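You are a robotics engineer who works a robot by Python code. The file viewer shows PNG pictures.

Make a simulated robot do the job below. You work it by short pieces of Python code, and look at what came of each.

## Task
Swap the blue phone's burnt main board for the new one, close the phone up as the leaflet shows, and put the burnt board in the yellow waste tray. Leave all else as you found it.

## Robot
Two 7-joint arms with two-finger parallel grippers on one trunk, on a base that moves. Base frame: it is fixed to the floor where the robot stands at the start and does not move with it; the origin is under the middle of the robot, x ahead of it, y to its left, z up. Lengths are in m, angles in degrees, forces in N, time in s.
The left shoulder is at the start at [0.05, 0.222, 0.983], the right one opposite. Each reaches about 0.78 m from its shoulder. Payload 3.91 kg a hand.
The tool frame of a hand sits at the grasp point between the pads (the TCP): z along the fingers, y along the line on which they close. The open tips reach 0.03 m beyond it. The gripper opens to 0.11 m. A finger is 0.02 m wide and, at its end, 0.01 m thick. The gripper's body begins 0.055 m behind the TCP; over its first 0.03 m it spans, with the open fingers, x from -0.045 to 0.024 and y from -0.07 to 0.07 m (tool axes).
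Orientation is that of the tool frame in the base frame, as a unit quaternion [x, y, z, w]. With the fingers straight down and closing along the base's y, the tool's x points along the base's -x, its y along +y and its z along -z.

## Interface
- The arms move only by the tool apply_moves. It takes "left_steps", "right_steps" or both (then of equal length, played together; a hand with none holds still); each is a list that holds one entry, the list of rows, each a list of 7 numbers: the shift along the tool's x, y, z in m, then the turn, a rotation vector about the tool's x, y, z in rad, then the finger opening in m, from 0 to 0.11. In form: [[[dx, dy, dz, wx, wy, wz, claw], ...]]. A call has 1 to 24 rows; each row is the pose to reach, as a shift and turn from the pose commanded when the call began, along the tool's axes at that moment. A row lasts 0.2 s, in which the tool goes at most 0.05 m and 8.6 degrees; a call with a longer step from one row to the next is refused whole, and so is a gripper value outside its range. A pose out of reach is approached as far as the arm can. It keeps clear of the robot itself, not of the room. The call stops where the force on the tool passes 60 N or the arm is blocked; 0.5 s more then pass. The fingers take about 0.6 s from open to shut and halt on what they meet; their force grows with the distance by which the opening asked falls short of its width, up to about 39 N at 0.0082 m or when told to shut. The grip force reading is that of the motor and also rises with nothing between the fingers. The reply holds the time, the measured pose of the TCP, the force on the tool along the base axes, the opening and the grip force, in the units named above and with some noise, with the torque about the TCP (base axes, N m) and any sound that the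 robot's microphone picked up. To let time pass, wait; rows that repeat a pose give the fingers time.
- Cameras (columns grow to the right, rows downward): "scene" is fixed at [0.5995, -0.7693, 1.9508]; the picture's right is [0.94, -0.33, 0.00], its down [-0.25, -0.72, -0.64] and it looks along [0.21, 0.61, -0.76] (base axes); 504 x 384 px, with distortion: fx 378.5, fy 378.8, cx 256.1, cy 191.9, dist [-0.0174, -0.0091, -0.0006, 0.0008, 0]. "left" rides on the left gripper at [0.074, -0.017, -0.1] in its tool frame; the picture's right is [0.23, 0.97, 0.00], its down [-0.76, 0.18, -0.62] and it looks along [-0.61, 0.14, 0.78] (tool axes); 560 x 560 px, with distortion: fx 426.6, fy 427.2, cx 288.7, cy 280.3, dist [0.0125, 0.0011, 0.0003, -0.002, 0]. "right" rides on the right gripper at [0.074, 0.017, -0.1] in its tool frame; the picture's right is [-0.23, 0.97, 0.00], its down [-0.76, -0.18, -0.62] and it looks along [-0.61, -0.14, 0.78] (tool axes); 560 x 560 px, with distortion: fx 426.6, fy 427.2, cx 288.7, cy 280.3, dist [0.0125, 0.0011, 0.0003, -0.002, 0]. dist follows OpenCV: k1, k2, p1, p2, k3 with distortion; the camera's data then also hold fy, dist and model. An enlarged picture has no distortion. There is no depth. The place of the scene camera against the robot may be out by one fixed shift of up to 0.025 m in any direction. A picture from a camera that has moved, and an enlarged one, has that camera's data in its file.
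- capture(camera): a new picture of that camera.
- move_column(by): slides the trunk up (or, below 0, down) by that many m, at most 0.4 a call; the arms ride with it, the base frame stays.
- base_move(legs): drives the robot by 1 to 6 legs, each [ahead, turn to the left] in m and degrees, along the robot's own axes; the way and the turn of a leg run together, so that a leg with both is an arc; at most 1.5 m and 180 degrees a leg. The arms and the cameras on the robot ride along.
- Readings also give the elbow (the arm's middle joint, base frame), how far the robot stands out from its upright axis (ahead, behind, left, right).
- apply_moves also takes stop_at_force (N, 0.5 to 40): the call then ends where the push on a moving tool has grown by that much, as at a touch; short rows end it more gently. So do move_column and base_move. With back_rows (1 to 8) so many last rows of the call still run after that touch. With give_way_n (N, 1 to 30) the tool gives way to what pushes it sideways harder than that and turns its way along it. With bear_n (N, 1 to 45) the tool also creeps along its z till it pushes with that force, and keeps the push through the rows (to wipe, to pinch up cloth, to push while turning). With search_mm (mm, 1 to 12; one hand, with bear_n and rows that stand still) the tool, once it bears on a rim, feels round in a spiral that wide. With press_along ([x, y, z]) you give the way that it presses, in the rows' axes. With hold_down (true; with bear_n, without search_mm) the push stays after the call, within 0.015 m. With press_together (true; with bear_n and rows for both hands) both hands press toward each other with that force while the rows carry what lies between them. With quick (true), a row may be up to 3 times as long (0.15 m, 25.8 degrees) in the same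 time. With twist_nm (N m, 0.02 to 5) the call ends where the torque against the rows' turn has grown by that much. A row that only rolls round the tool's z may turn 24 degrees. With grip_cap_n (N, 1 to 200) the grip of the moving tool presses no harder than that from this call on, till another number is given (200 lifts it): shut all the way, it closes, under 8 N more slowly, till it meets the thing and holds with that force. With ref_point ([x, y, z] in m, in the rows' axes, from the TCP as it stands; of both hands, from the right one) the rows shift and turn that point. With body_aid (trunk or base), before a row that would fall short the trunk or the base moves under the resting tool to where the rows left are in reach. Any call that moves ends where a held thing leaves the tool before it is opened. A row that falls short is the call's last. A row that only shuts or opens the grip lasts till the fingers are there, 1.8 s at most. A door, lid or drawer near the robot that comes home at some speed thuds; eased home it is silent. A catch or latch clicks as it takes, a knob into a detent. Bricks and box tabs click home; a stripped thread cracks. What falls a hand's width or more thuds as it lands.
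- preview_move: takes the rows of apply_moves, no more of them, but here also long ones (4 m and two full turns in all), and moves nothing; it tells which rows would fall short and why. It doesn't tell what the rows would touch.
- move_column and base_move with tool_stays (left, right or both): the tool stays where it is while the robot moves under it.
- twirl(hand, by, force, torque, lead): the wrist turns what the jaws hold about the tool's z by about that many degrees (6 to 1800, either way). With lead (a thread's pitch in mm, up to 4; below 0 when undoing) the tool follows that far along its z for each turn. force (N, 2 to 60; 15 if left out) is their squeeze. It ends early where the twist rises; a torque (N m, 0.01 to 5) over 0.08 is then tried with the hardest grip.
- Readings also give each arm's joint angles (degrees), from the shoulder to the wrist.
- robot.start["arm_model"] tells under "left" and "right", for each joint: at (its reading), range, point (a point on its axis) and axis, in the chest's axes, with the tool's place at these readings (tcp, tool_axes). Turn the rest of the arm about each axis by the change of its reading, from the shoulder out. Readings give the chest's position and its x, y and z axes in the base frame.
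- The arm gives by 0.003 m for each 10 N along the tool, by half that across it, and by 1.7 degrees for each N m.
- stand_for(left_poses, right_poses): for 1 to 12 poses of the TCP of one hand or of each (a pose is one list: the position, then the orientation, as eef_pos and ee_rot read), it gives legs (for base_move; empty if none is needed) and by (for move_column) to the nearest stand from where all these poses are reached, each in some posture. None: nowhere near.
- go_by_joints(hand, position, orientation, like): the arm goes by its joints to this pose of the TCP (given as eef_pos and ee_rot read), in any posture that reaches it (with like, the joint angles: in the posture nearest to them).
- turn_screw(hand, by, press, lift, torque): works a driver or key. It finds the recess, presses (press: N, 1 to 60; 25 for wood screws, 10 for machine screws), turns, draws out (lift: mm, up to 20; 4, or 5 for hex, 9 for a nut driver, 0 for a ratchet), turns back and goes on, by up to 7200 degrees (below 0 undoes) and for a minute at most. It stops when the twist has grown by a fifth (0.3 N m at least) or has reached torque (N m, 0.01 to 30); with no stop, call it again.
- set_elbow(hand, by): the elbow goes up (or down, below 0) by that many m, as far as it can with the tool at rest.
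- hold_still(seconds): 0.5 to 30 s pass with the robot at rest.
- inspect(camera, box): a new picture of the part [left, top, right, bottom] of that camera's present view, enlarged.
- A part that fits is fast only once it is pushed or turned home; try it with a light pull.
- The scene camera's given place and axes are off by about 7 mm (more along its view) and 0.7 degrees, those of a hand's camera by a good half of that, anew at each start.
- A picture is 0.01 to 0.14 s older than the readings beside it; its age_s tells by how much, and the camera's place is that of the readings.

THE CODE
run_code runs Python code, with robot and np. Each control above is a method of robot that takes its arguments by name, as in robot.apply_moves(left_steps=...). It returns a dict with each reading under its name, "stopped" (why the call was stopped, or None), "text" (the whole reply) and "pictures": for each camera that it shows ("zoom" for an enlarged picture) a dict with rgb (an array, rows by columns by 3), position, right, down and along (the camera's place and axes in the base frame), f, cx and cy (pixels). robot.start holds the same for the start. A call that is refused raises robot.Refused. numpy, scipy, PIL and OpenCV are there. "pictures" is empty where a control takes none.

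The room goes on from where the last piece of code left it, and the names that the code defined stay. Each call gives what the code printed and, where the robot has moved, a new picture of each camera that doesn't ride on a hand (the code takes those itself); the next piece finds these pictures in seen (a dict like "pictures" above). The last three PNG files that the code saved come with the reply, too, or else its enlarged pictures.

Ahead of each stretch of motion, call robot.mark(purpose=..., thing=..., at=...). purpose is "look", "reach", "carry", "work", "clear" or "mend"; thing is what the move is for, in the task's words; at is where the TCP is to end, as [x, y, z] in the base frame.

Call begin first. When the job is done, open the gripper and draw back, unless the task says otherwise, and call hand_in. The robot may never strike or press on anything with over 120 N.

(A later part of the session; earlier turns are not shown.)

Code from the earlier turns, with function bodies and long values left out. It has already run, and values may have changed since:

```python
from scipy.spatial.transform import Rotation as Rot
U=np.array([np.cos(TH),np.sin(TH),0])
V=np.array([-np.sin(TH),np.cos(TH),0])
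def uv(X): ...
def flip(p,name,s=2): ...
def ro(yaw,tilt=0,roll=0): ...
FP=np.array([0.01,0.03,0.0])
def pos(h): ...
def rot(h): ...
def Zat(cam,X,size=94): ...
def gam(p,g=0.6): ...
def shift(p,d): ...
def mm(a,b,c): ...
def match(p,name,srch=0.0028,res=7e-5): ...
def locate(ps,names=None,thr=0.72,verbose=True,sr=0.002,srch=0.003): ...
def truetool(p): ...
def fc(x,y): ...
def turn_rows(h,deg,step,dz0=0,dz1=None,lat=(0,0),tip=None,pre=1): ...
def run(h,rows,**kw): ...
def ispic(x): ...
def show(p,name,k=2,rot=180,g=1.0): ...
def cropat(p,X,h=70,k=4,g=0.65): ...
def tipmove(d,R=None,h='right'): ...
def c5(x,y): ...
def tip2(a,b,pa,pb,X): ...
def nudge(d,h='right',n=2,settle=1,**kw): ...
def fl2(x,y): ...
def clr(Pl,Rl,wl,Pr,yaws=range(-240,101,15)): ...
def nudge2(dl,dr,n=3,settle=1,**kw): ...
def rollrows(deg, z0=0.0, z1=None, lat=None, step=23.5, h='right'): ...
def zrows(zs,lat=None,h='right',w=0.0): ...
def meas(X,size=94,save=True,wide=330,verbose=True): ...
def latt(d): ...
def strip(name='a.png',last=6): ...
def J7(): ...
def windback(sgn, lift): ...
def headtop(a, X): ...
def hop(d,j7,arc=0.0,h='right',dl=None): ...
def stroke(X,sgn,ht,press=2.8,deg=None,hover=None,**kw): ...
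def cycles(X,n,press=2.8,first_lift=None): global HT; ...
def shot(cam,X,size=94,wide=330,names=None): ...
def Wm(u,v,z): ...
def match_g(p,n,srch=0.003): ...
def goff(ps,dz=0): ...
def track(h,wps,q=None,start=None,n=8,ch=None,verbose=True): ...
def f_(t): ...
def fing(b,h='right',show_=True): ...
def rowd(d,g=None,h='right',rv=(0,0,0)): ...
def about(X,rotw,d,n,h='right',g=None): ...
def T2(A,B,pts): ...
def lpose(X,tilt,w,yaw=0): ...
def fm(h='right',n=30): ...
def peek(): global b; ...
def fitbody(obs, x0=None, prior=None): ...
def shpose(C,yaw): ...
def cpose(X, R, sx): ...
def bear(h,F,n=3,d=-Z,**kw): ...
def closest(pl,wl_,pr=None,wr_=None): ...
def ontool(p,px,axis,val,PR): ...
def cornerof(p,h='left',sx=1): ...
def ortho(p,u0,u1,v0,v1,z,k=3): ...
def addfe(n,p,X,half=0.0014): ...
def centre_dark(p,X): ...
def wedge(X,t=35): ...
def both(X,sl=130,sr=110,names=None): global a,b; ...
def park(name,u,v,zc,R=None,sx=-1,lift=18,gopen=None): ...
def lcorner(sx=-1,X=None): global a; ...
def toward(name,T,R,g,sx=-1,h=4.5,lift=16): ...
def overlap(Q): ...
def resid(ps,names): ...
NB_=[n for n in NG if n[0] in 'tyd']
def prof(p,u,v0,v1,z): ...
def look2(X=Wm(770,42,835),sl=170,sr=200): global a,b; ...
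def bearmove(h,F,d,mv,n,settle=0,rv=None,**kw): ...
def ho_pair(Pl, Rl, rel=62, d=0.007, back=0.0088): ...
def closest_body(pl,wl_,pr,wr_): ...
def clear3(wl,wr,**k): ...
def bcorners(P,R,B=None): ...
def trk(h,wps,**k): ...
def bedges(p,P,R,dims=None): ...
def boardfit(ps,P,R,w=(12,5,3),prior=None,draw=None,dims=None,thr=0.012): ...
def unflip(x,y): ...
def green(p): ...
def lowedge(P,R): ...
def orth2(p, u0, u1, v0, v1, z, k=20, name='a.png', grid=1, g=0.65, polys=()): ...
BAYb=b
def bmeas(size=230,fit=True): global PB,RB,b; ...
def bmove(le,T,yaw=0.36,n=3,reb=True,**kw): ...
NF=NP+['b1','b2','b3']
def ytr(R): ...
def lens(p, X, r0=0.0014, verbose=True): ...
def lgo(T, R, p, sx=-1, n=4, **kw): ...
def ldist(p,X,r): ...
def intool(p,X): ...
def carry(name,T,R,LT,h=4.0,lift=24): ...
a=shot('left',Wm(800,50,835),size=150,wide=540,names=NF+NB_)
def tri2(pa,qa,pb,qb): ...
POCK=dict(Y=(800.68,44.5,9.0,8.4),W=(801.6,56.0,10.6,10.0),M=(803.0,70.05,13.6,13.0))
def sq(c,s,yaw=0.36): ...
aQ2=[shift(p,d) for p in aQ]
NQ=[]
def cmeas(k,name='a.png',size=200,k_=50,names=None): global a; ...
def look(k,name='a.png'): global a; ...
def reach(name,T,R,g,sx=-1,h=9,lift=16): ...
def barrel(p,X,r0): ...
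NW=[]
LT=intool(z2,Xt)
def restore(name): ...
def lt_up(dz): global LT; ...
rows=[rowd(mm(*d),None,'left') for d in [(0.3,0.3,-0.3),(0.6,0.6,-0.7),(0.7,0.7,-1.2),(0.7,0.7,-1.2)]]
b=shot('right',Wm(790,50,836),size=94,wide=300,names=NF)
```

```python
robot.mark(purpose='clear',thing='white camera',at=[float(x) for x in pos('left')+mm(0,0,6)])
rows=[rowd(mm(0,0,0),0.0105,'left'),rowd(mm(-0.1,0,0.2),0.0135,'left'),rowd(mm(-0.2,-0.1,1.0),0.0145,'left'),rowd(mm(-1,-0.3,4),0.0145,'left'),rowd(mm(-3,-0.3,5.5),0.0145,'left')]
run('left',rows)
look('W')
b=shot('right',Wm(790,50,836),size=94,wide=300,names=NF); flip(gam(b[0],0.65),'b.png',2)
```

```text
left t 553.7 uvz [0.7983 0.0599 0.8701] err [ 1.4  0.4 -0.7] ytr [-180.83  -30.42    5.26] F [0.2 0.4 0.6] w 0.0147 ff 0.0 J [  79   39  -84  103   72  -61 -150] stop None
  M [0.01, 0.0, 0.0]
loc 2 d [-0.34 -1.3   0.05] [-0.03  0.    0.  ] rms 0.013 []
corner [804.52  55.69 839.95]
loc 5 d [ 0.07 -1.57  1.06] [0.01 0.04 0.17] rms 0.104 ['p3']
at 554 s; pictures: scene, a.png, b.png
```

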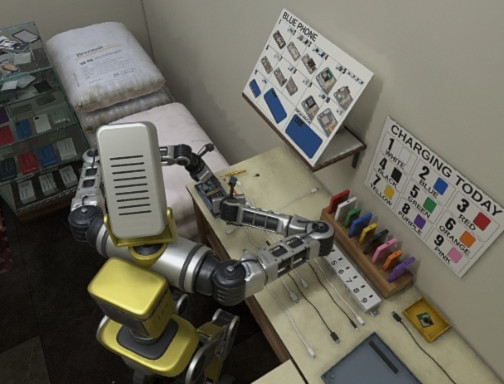

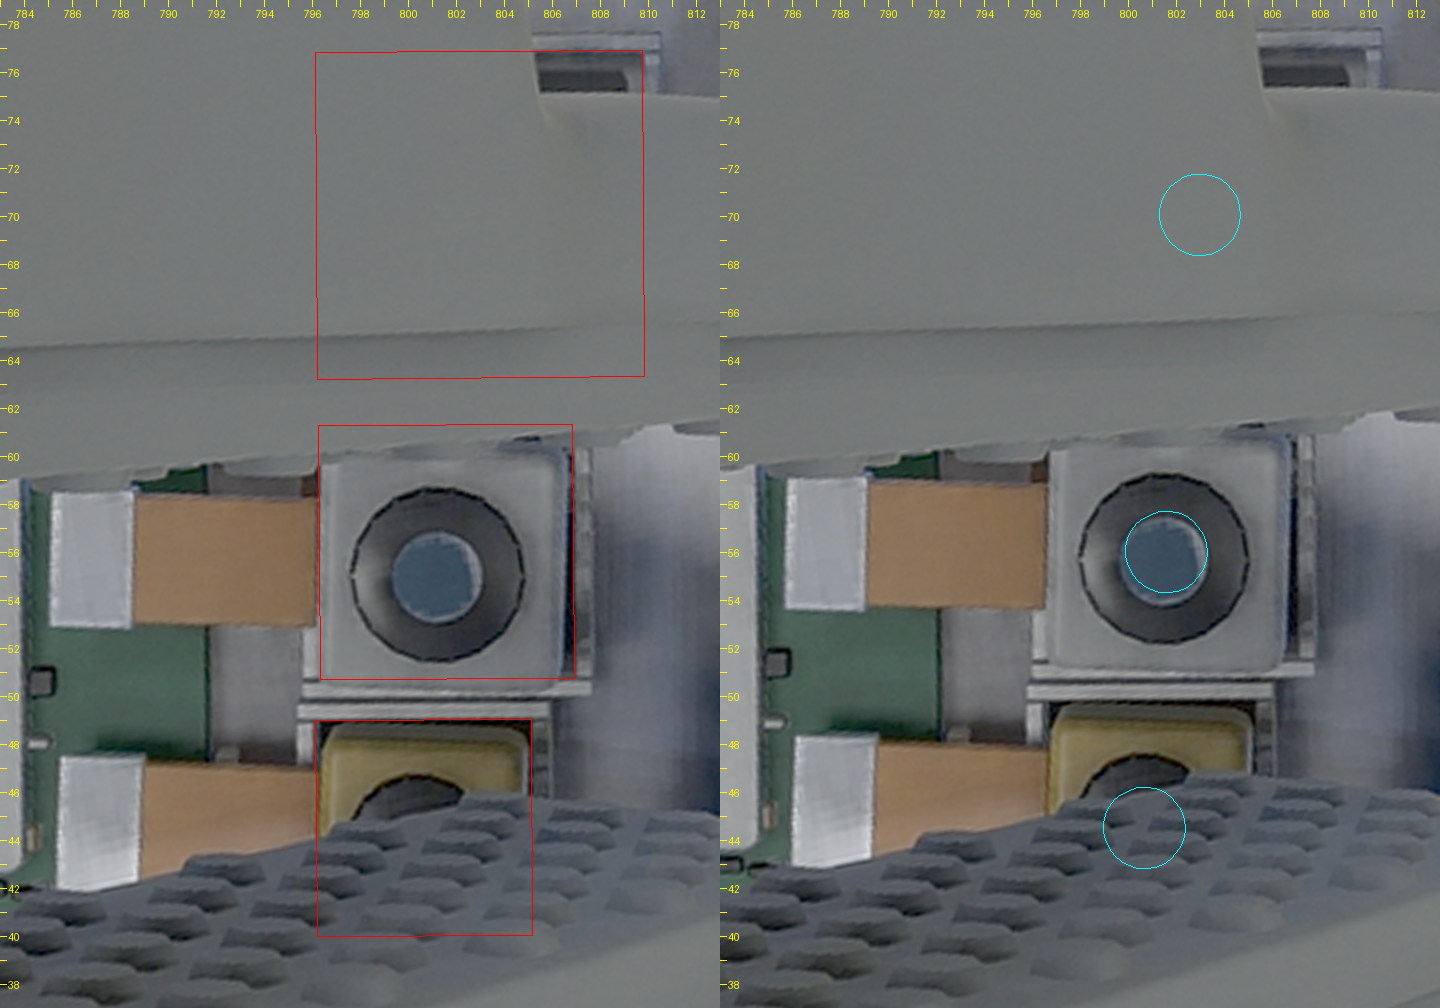

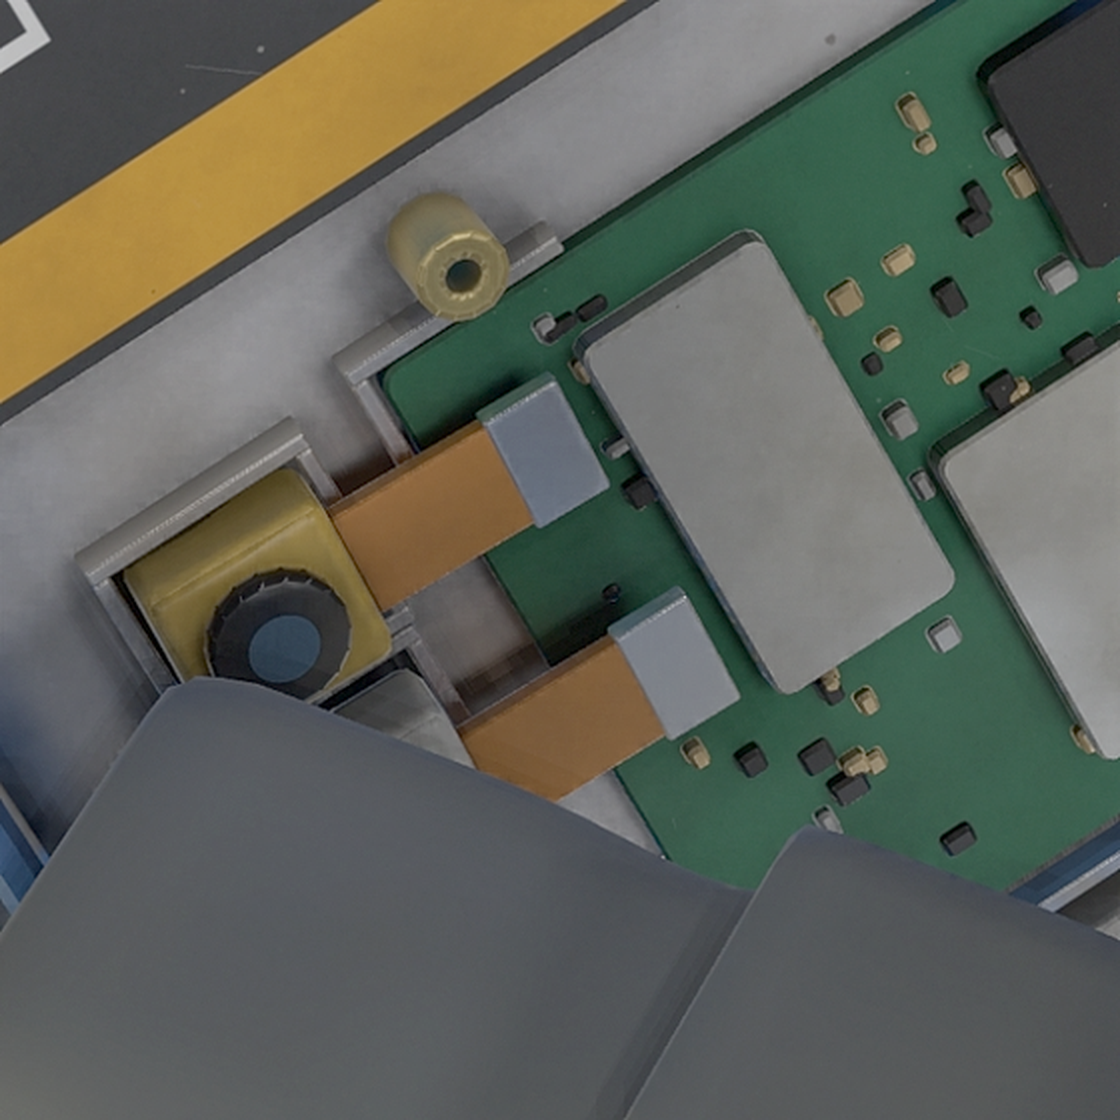

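```python
robot.mark(purpose='work',thing='white camera, press home',at=[float(x) for x in pos('left')+mm(-3,1,-2)])
Xc=pos('left')+rot('left').apply([-FP[0],0,FP[1]])
rows=about(Xc,np.radians(5)*U,mm(-2.6,1.4,0.6),3,'left',g=0.0)
run('left',rows+[rows[-1]])
look('W','b.png'); c_=cornerof(a[0],'left',-1)
if abs(c_[0]-801.6)<2 and abs(c_[1]-57)<2.5:
    r=bear('left',6,n=6)
    look('W')
```

```text
left t 554.6 uvz [0.7955 0.059  0.8703] err [ 1.2  0.8 -1.2] ytr [-180.87  -30.12    0.23] F [-0.9 -0.   0.1] w 0.0001 ff 30.0 J [  80   38  -86  105   67  -64 -147] stop None
  M [-0.03, -0.02, 0.02]
loc 11 d [ 0.21 -1.56  0.47] [-0.02 -0.02  0.05] rms 0.032 []
corner [802.2   57.16 840.39]
left t 556.0 uvz [0.7954 0.059  0.8681] err [0. 0. 0.] ytr [-180.9   -30.33    0.17] F [-1.5  0.9  6.2] w 0.0001 ff 29.9 J [  80   38  -86  105   66  -64 -147] stop None
  > left_mean force: [-1.13, -0.04, 4.32]
  > right_mean force: [0.16, -0.09, -0.18]
  > heard: snap
loc 11 d [ 0.24 -1.68 -0.3 ] [-0.03 -0.02  0.04] rms 0.028 []
corner [802.26  57.07 837.45]
at 556 s; pictures: scene, b.png, a.png
```

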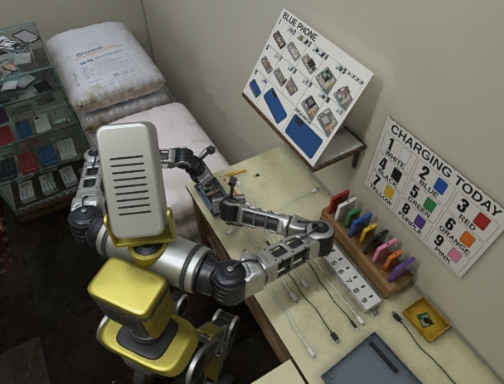

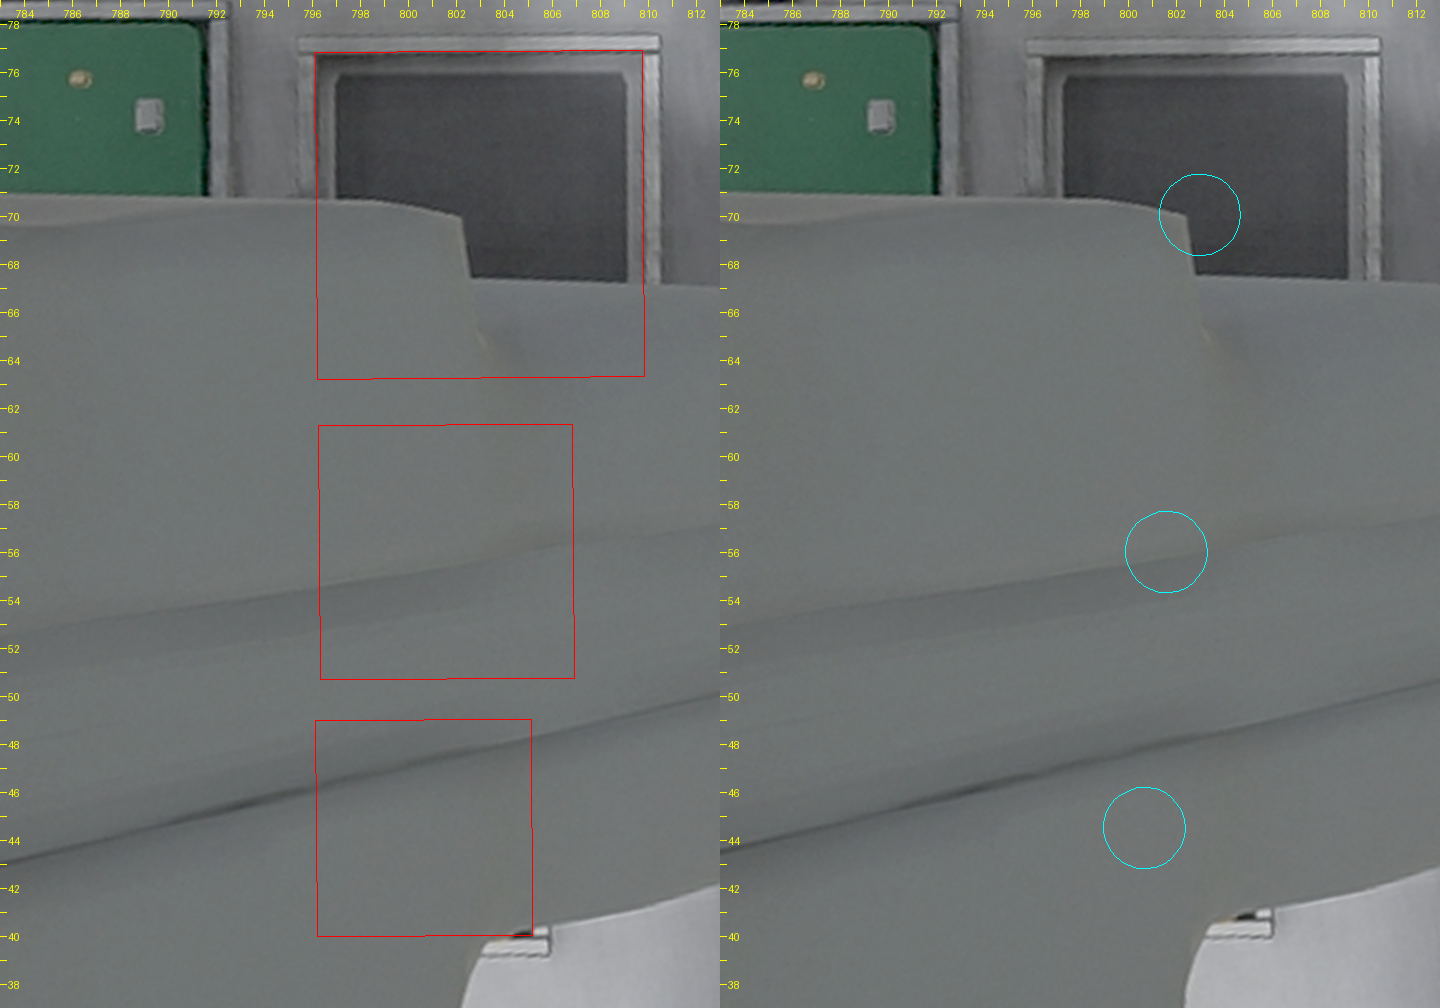

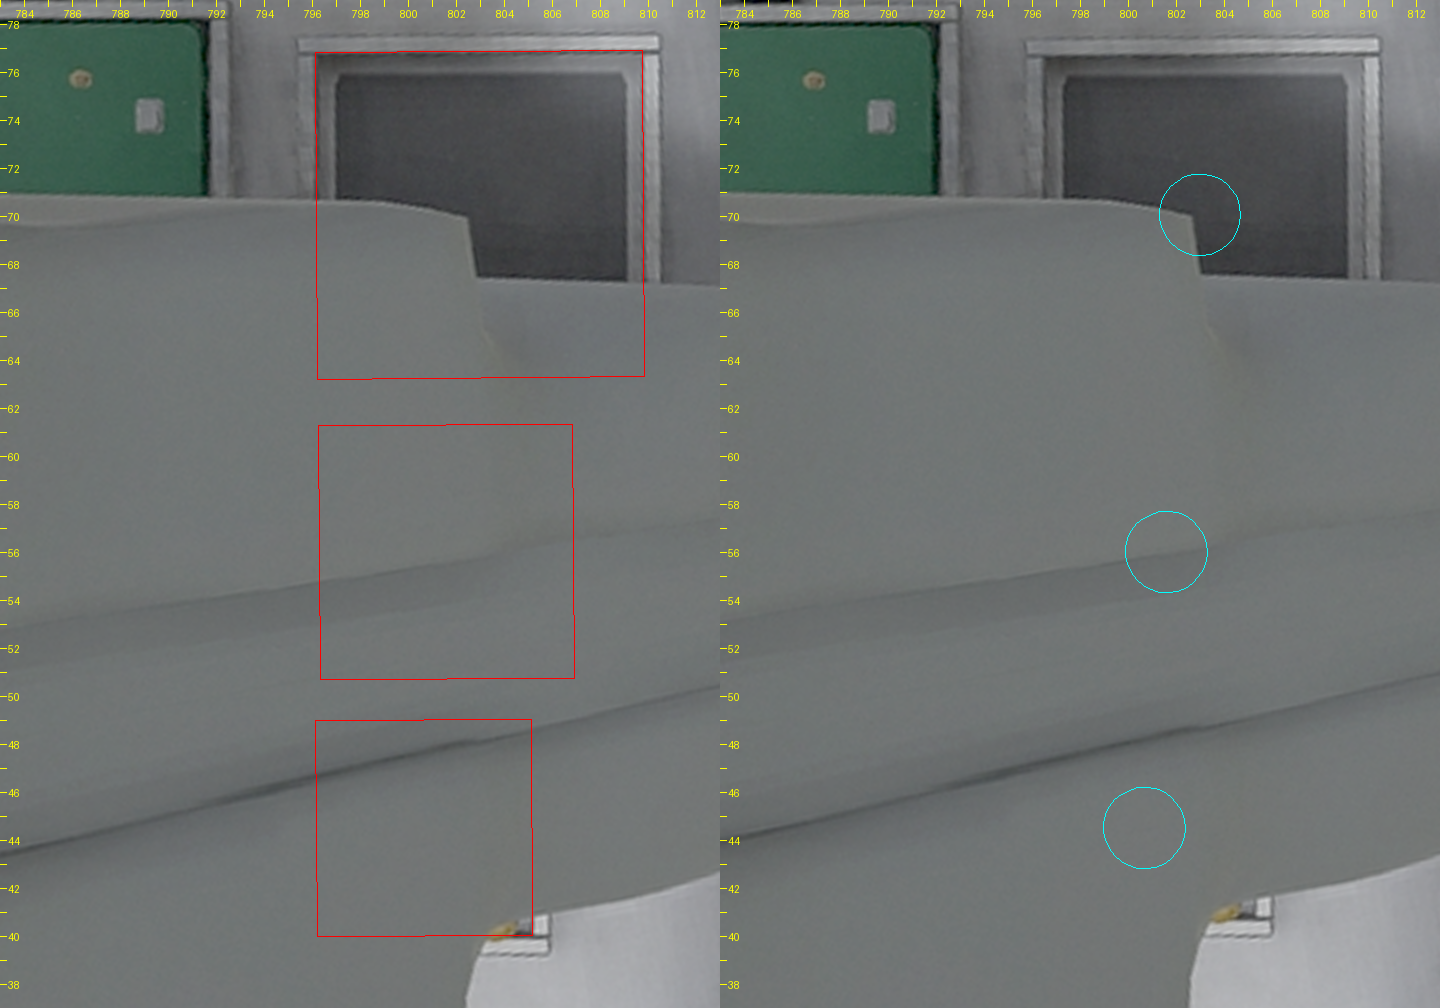

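```python
reach('black camera',(984.6,33.5,822.4),ro(-180.3,-38),0.0205,h=11)
XM=Wm(975,34,823)
z=locate(Zat('left',XM,size=170),names=NW[2:],sr=0.001,srch=0.005,thr=0.6); print('corner',cornerof(z,'left',-1).round(2)); XMl,rM=barrel(z,Wm(979.57,34.5,824.05),0.0046); flip(gam(z,0.65),'a.png',2)
x=uv(XMl)*1000
orth2(z,x[0]-20,x[0]+9,x[1]-9,x[1]+9,823.0,k=40,name='b.png',polys=[(sq(x,12.9,0),'cyan'),([(x[0]-19,x[1]-2.6),(x[0]-5,x[1]-2.6)],'red')])
```

```text
8 every row is in reach
left t 558.7 uvz [0.9726 0.0333 0.8577] err [-1.4 -0.2 -4.9] ytr [-180.41  -37.8    -0.07] F [ 0.1  0.2 -0.4] w 0.02 ff 0.2 J [  79    6  -84   58   66  -52 -161] stop None
loc 5 d [1.09 0.96 0.63] [ 0.   -0.01 -0.01] rms 0.041 []
corner [984.23  34.26 829.09]
barrel [979.66  34.41 824.05] r 4.635 med 0.016
at 559 s; pictures: scene, a.png, b.png
```

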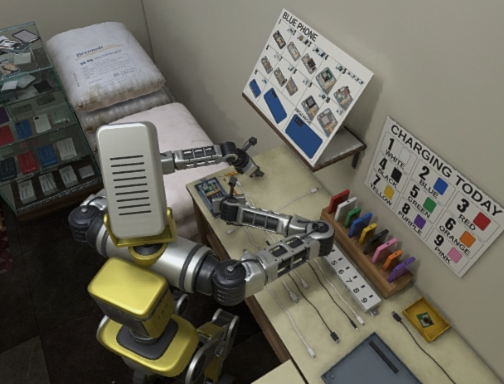

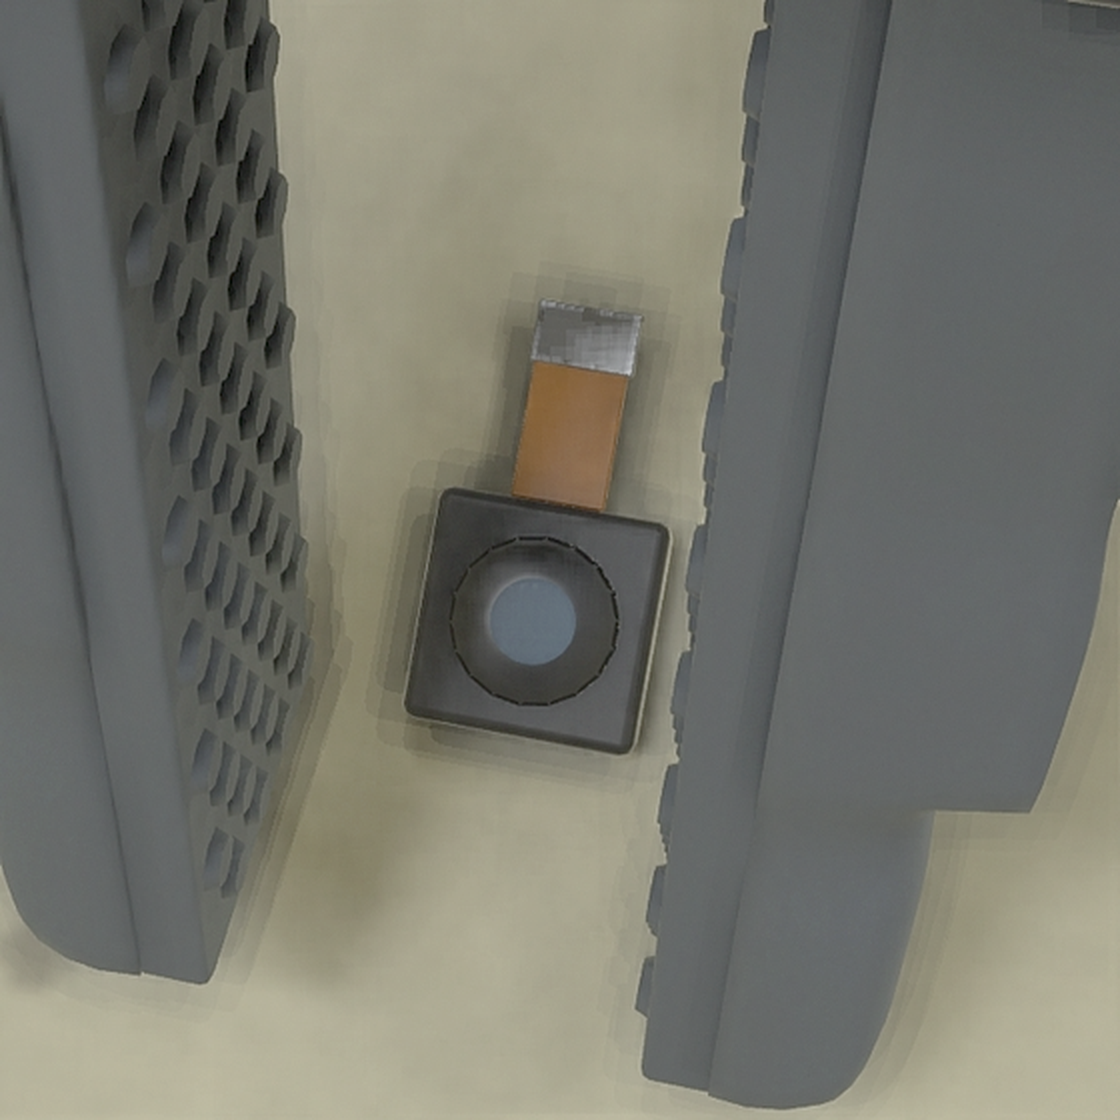

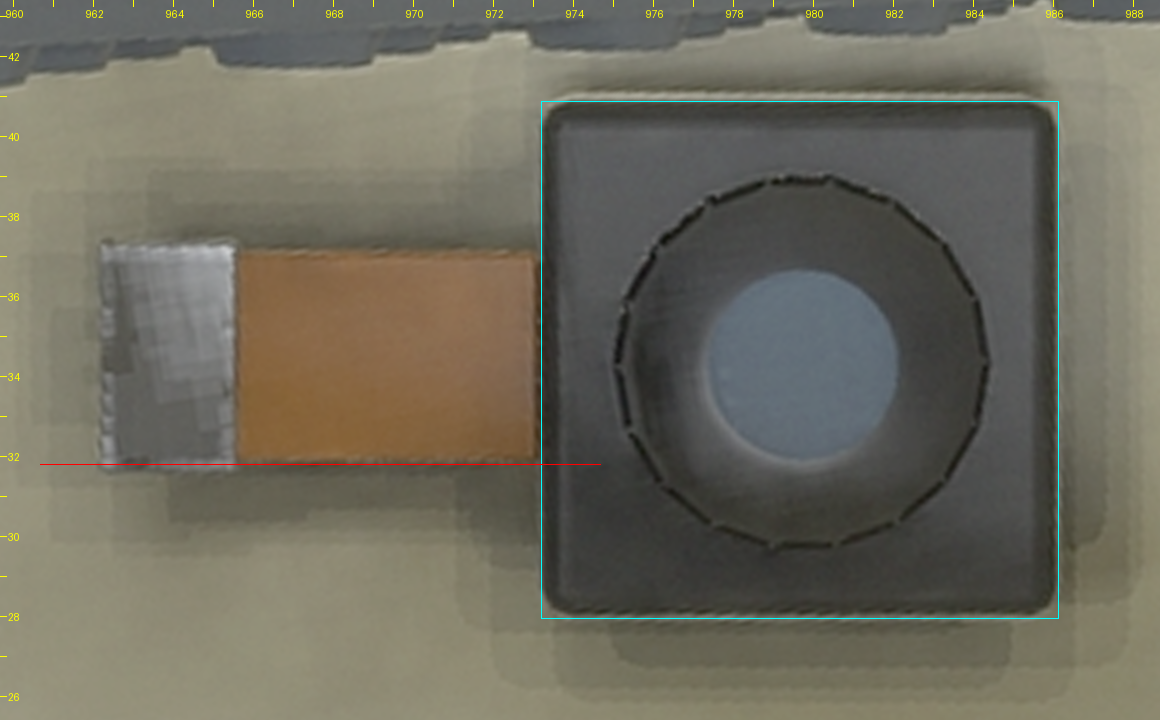

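```python
NM=[]
for i,(u,v,zz_) in enumerate([(962.3,31.7,822.7),(962.3,37.3,822.7),(965.6,31.8,822.7),(965.6,37.2,822.7),(973.5,28.4,823.2),(985.8,28.4,823.2),(985.8,40.6,823.2),(973.5,40.6,823.2)]):
    addfe('m%d'%i,z,Wm(u,v,zz_),half=0.0012); NM.append('m%d'%i)
lgo((x[0]+4.8,x[1],822.6),ro(-180.1,-38),z,n=3)
z=locate(Zat('left',XM,size=170),names=NM,sr=0.001,srch=0.005,thr=0.6); print('corner',cornerof(z,'left',-1).round(2)); flip(gam(z,0.65),'a.png',2)
```

```text
d [ 0.13  0.13 -6.52]
left t 559.9 uvz [0.9753 0.0323 0.8523] err [ 2.5 -1.1  1.1] ytr [-179.88  -37.91   -0.06] F [-0.5 -0.2  1. ] w 0.02 ff 0.1 J [  78    5  -84   57   66  -52 -161] stop None
loc 8 d [-0.56  0.92  0.04] [ 0.01  0.   -0.  ] rms 0.042 []
corner [985.27  33.33 823.11]
at 560 s; pictures: scene, a.png
```

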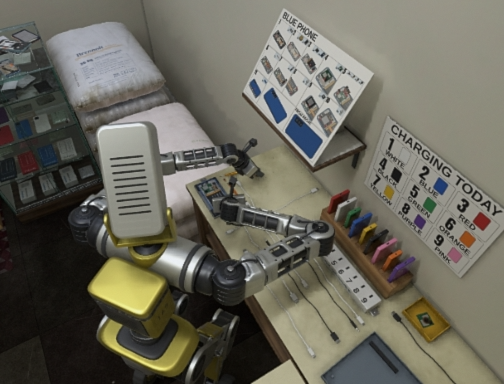

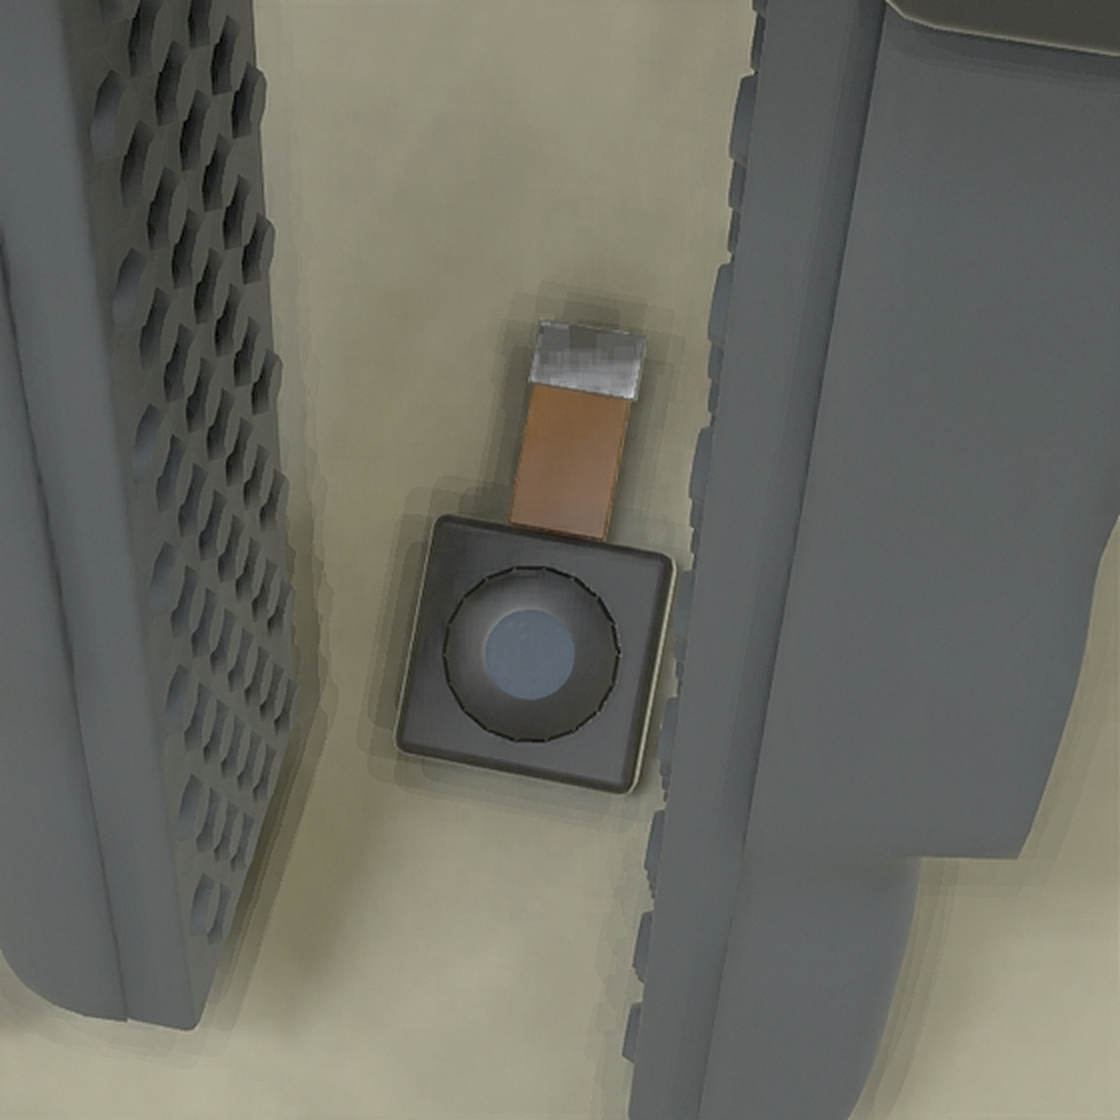

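```python
rows=[rowd(mm(-0.8,1.0,-0.6),g,'left') for g in (0.019,0.016,0.0135,0.0115,0.010,0.010,0.010)]
run('left',rows)
z2=locate(Zat('left',XM,size=130),names=NM,sr=0.001,srch=0.005,thr=0.6); print('corner',cornerof(z2,'left',-1).round(2)); X2,_=barrel(z2,XMl,0.0046); x=uv(X2)*1000
orth2(z2,x[0]-20,x[0]+9,x[1]-9,x[1]+9,823.0,k=40,name='b.png',polys=[(sq(x,12.9,0),'cyan'),([(x[0]-19,x[1]-2.6),(x[0]-5,x[1]-2.6)],'red')]); print(ytr(truetool(z2)[1]))
```

```text
left t 561.6 uvz [0.9735 0.0333 0.8515] err [ 1.6 -1.2  0.9] ytr [-179.89  -38.14    0.02] F [ 0.6  0.8 -0.1] w 0.0125 ff 11.9 J [  78    6  -84   58   66  -51 -160] stop None
  > left_mean force: [-0.25, -0.1, -0.06]
  > right_mean force: [-0.06, 0.03, -0.1]
  M [0.01, 0.0, 0.0]
loc 3 d [-0.24  1.31  0.76] [ 0.01 -0.   -0.02] rms 0.046 []
corner [983.95  34.6  823.08]
barrel [979.72  34.46 824.05] r 4.636 med 0.021
[-179.9  -38.1    0. ]
at 562 s; pictures: scene, b.png
```

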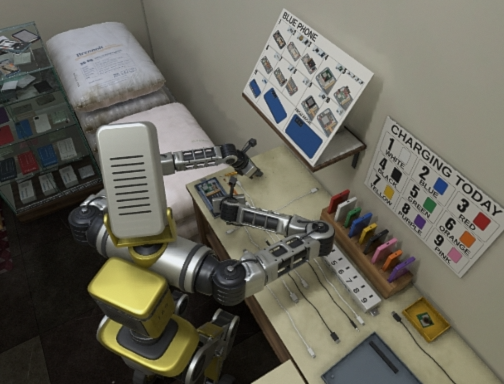

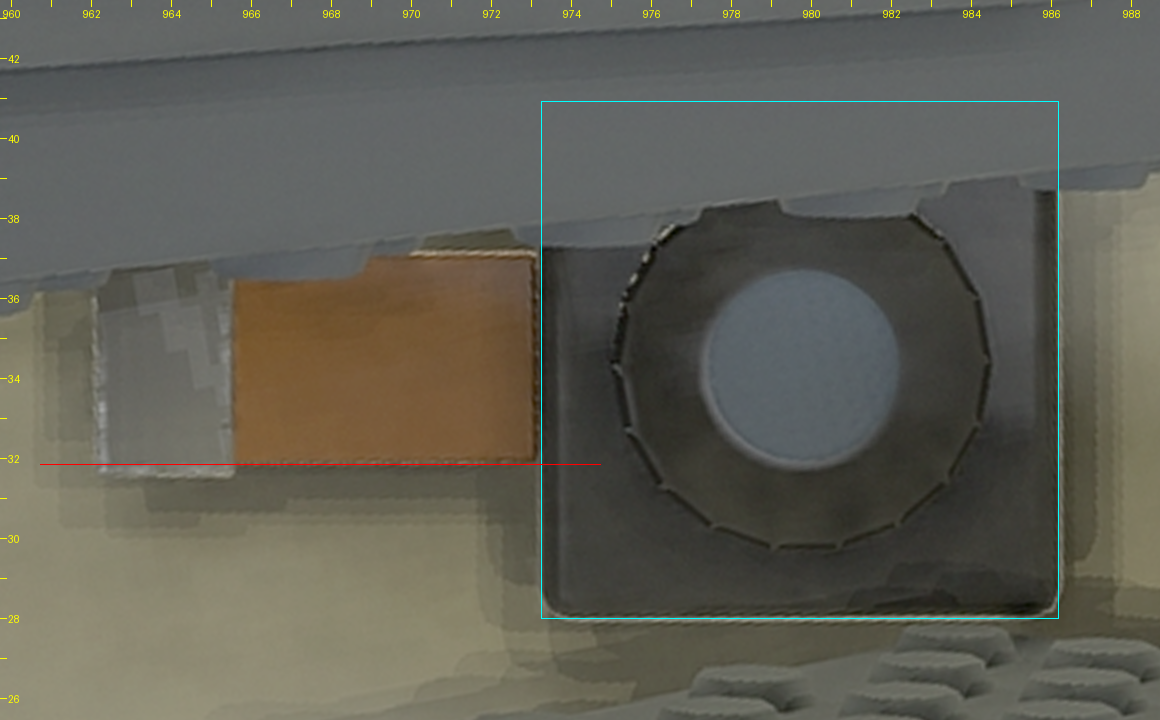

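```python
P_,R_=truetool(z2); RG=R_
Xt=X2.copy(); Xt[2]=(cornerof(z2,'left',-1)[2]+2.0)/1000; LT=intool(z2,Xt); print(LT*1000)
Q=Rot.from_rotvec(np.radians(3)*V+np.radians(-4)*U); RW=Q*RG
Xtop=Wm(803.0-0.4,70.05-0.5,832.3)+Q.apply(mm(0,0,5.05))
orth2(aQ2[1],775,825,10,95,833.8,k=12,name='c.png',grid=2)
carry('black camera',uv(Xtop)*1000,RW,LT,h=7.5)
a=shot('left',Wm(800,62,835),size=250,wide=400,names=NQ+NF)
orth2(a[1],775,825,10,95,833.8,k=12,name='a.png',grid=2)
b=shot('right',Wm(790,62,836),size=94,wide=300,names=NF); flip(gam(b[0],0.65),'b.png',2)
```

```text
[-11.7418   0.1367  25.3403]
9 every row is in reach
left t 563.8 uvz [0.7966 0.0732 0.8741] err [-1.2  1.3  1.9] ytr [-180.05  -35.09    3.77] F [-1.1  0.4 -0.2] w 0.0125 ff 11.3 J [  77   42  -83  105   67  -58 -149] stop None
no features
loc 4 d [-0.02 -1.5   0.86] [ 0.05 -0.03  0.21] rms 0.04 []
at 564 s; pictures: scene, c.png, a.png, b.png
```

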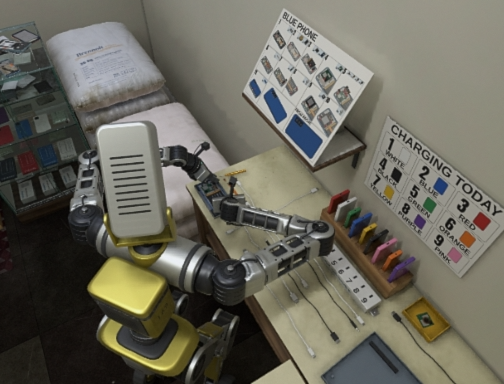

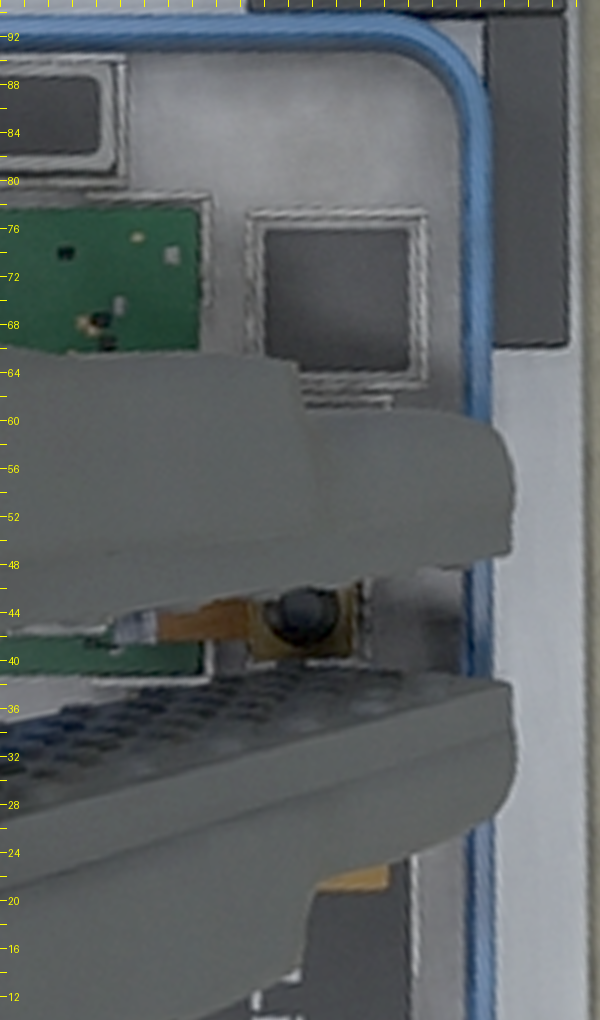

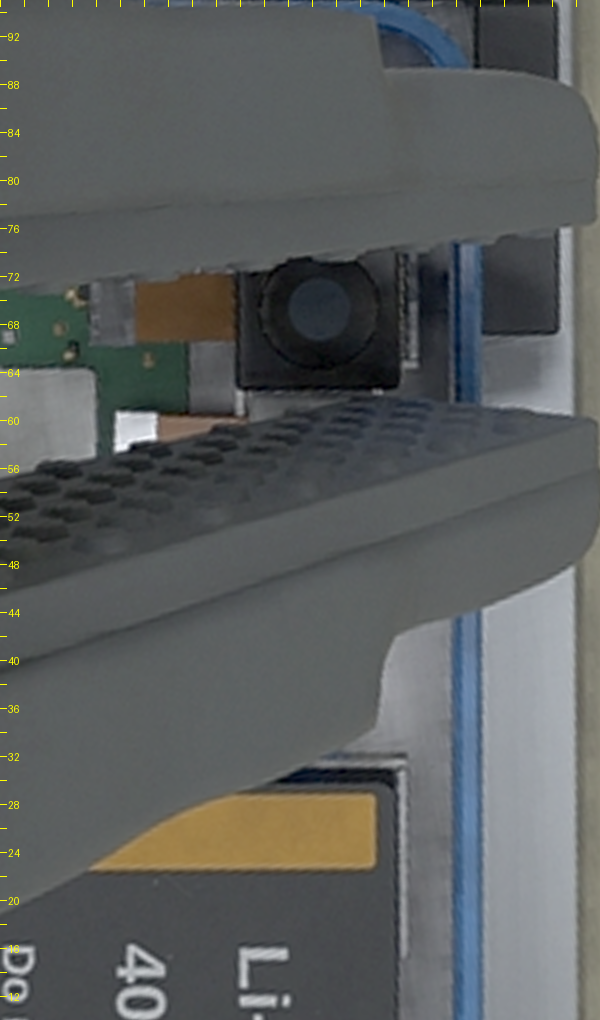

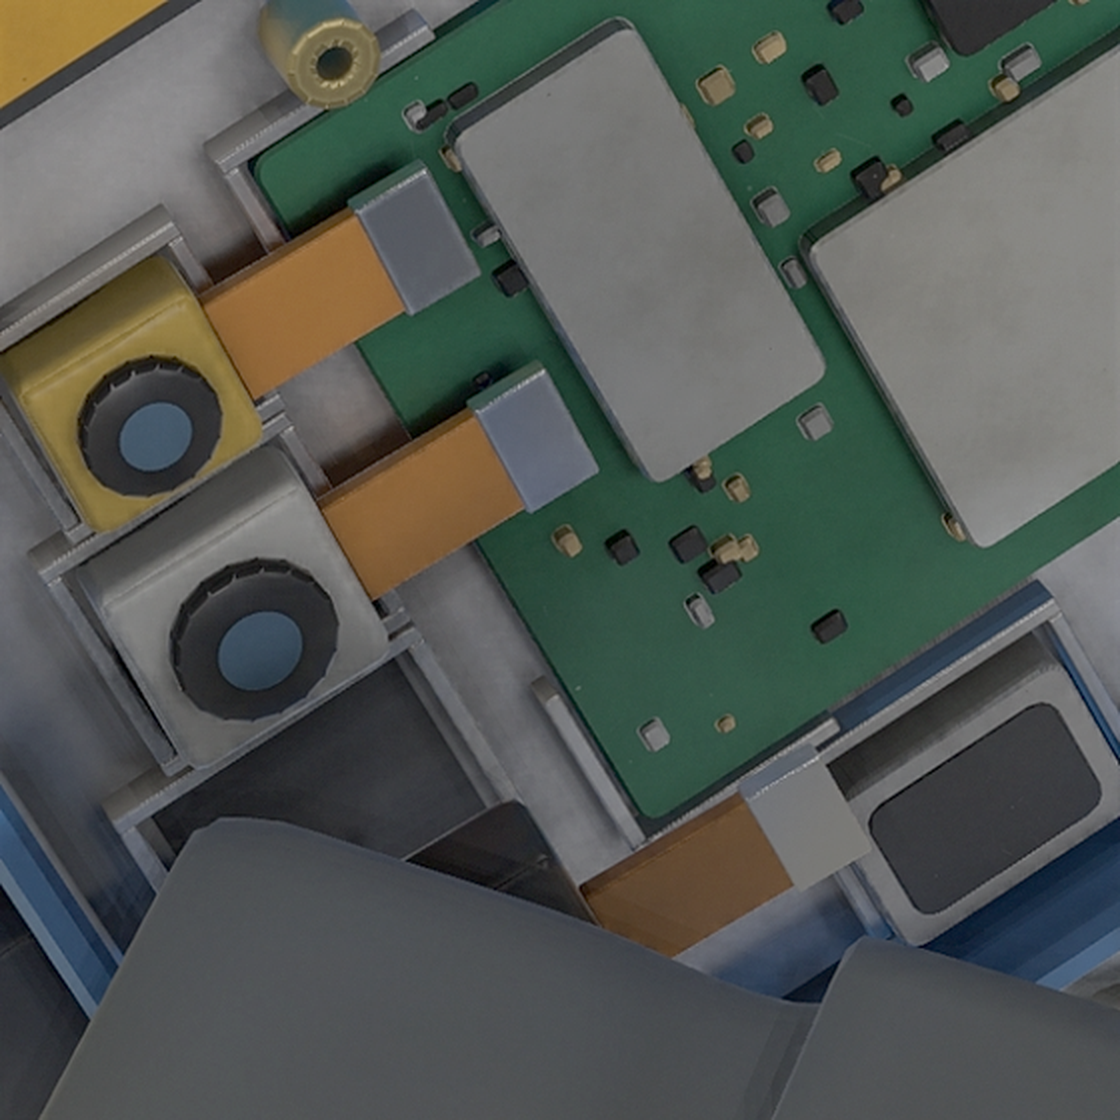

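```python
a=shot('left',Wm(800,52,835),size=200,wide=540,names=NB_)
orth2(a[0],780,820,18,76,833.8,k=20,name='a.png',grid=1,polys=[(sq(POCK['M'],13.6),'red'),(sq(POCK['M'],15.1),'red')])
orth2(BAYb[0],780,820,18,76,833.8,k=20,name='b.png',grid=1,polys=[(sq(POCK['M'],13.6),'red'),(sq(POCK['M'],15.1),'red')])
```

```text
loc 22 d [ 0.5  -1.75 -0.47] [-0.04  0.01  0.11] rms 0.047 []
at 564 s; pictures: a.png, b.png
```

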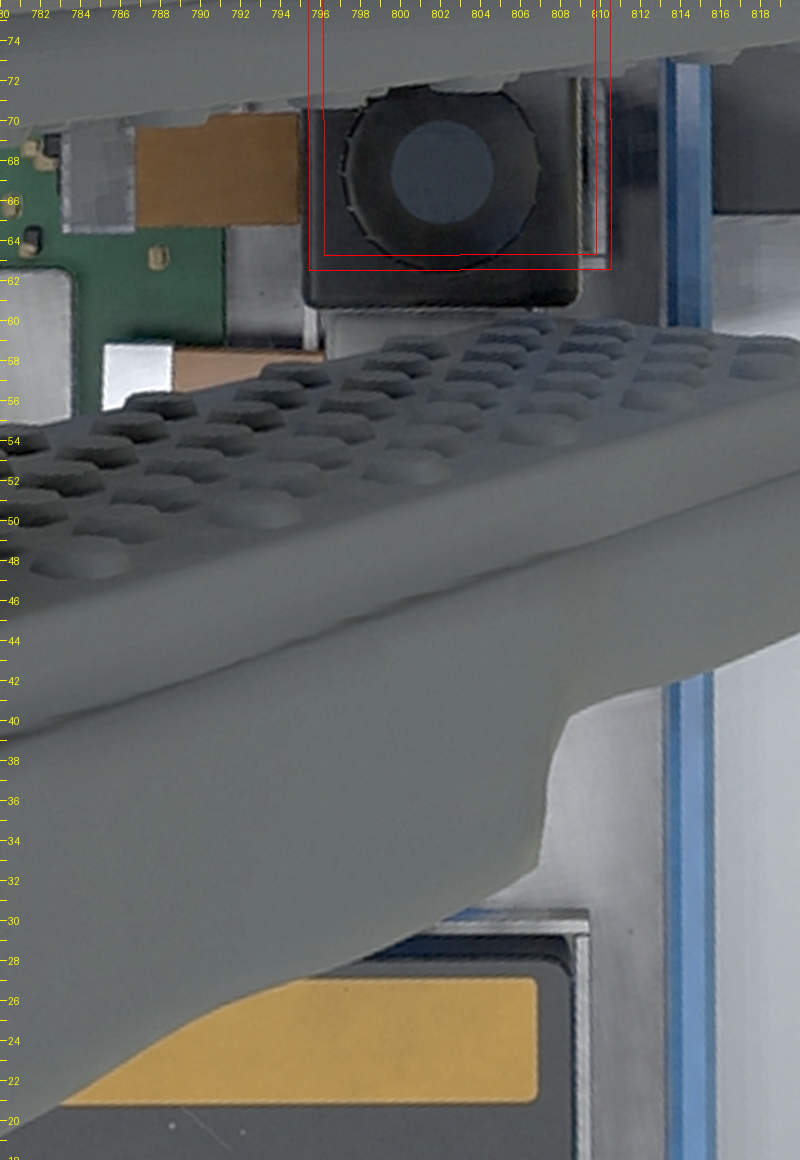

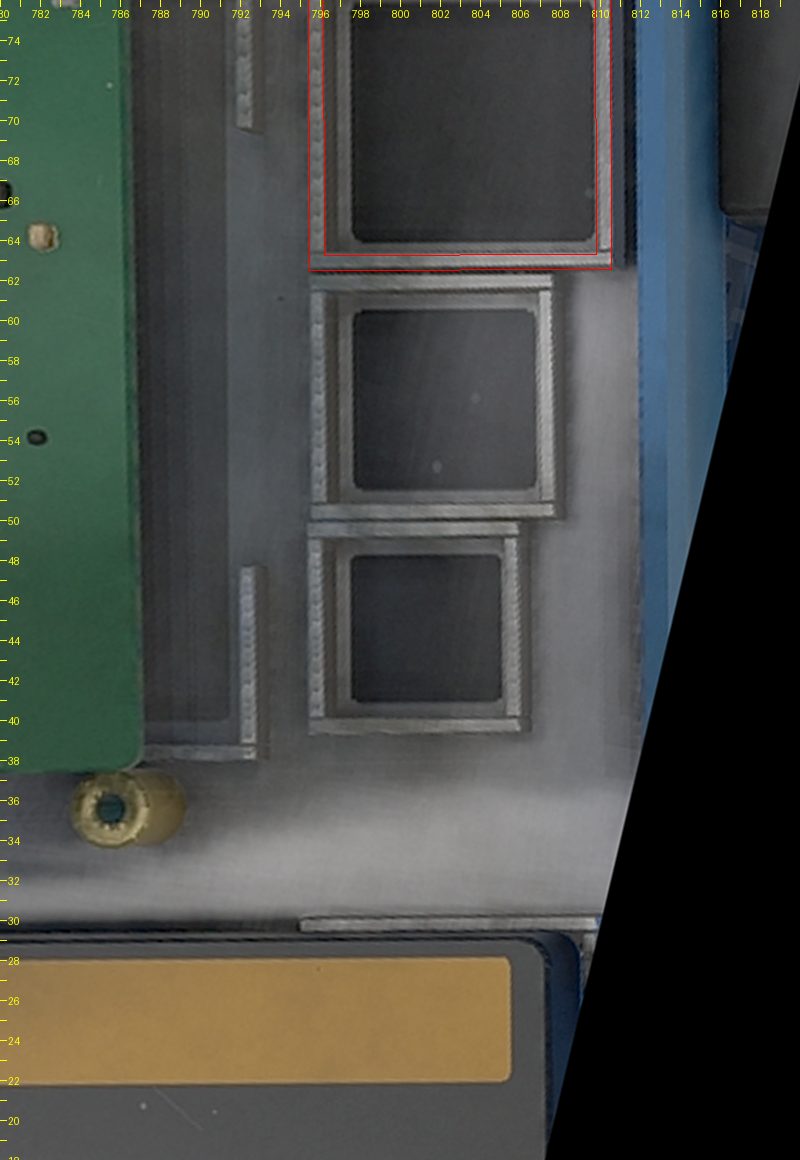

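```python
aM=[shift(p,np.r_[mm(0.25,-0.05,0),0,0,0]) for p in a]
NQ2=[]
for i,(u,v,zz_,pp) in enumerate([(809.5,29.7,833.8,0),(806.7,27.9,836.6,0),(806.7,21.9,836.6,0),(788.1,63.1,833.6,0),(783.7,62.4,834.3,0),(785.6,59.2,835.5,0),(816.2,65.3,833.8,0),(810.4,62.8,833.8,0),(809.5,12.6,833.8,1)]):
    addfe('r%d'%i,aM[pp],Wm(u,v,zz_),half=0.0012); NQ2.append('r%d'%i)
xb=cmeas('M',names=NQ2,size=240)
flip(gam(a[0],0.65),'c.png',2)
```

```text
loc 18 d [ 0.65 -1.87 -0.49] [-0.02 -0.03  0.12] rms 0.026 []
top [802.35  69.35 846.21] base off [-0.92 -1.03] base z 841.18 corners z(+-,++,-+,--) [841.26 840.4  841.09 841.95] ytr [-179.9  -35.1    3.8]
at 564 s; pictures: a.png, c.png
```

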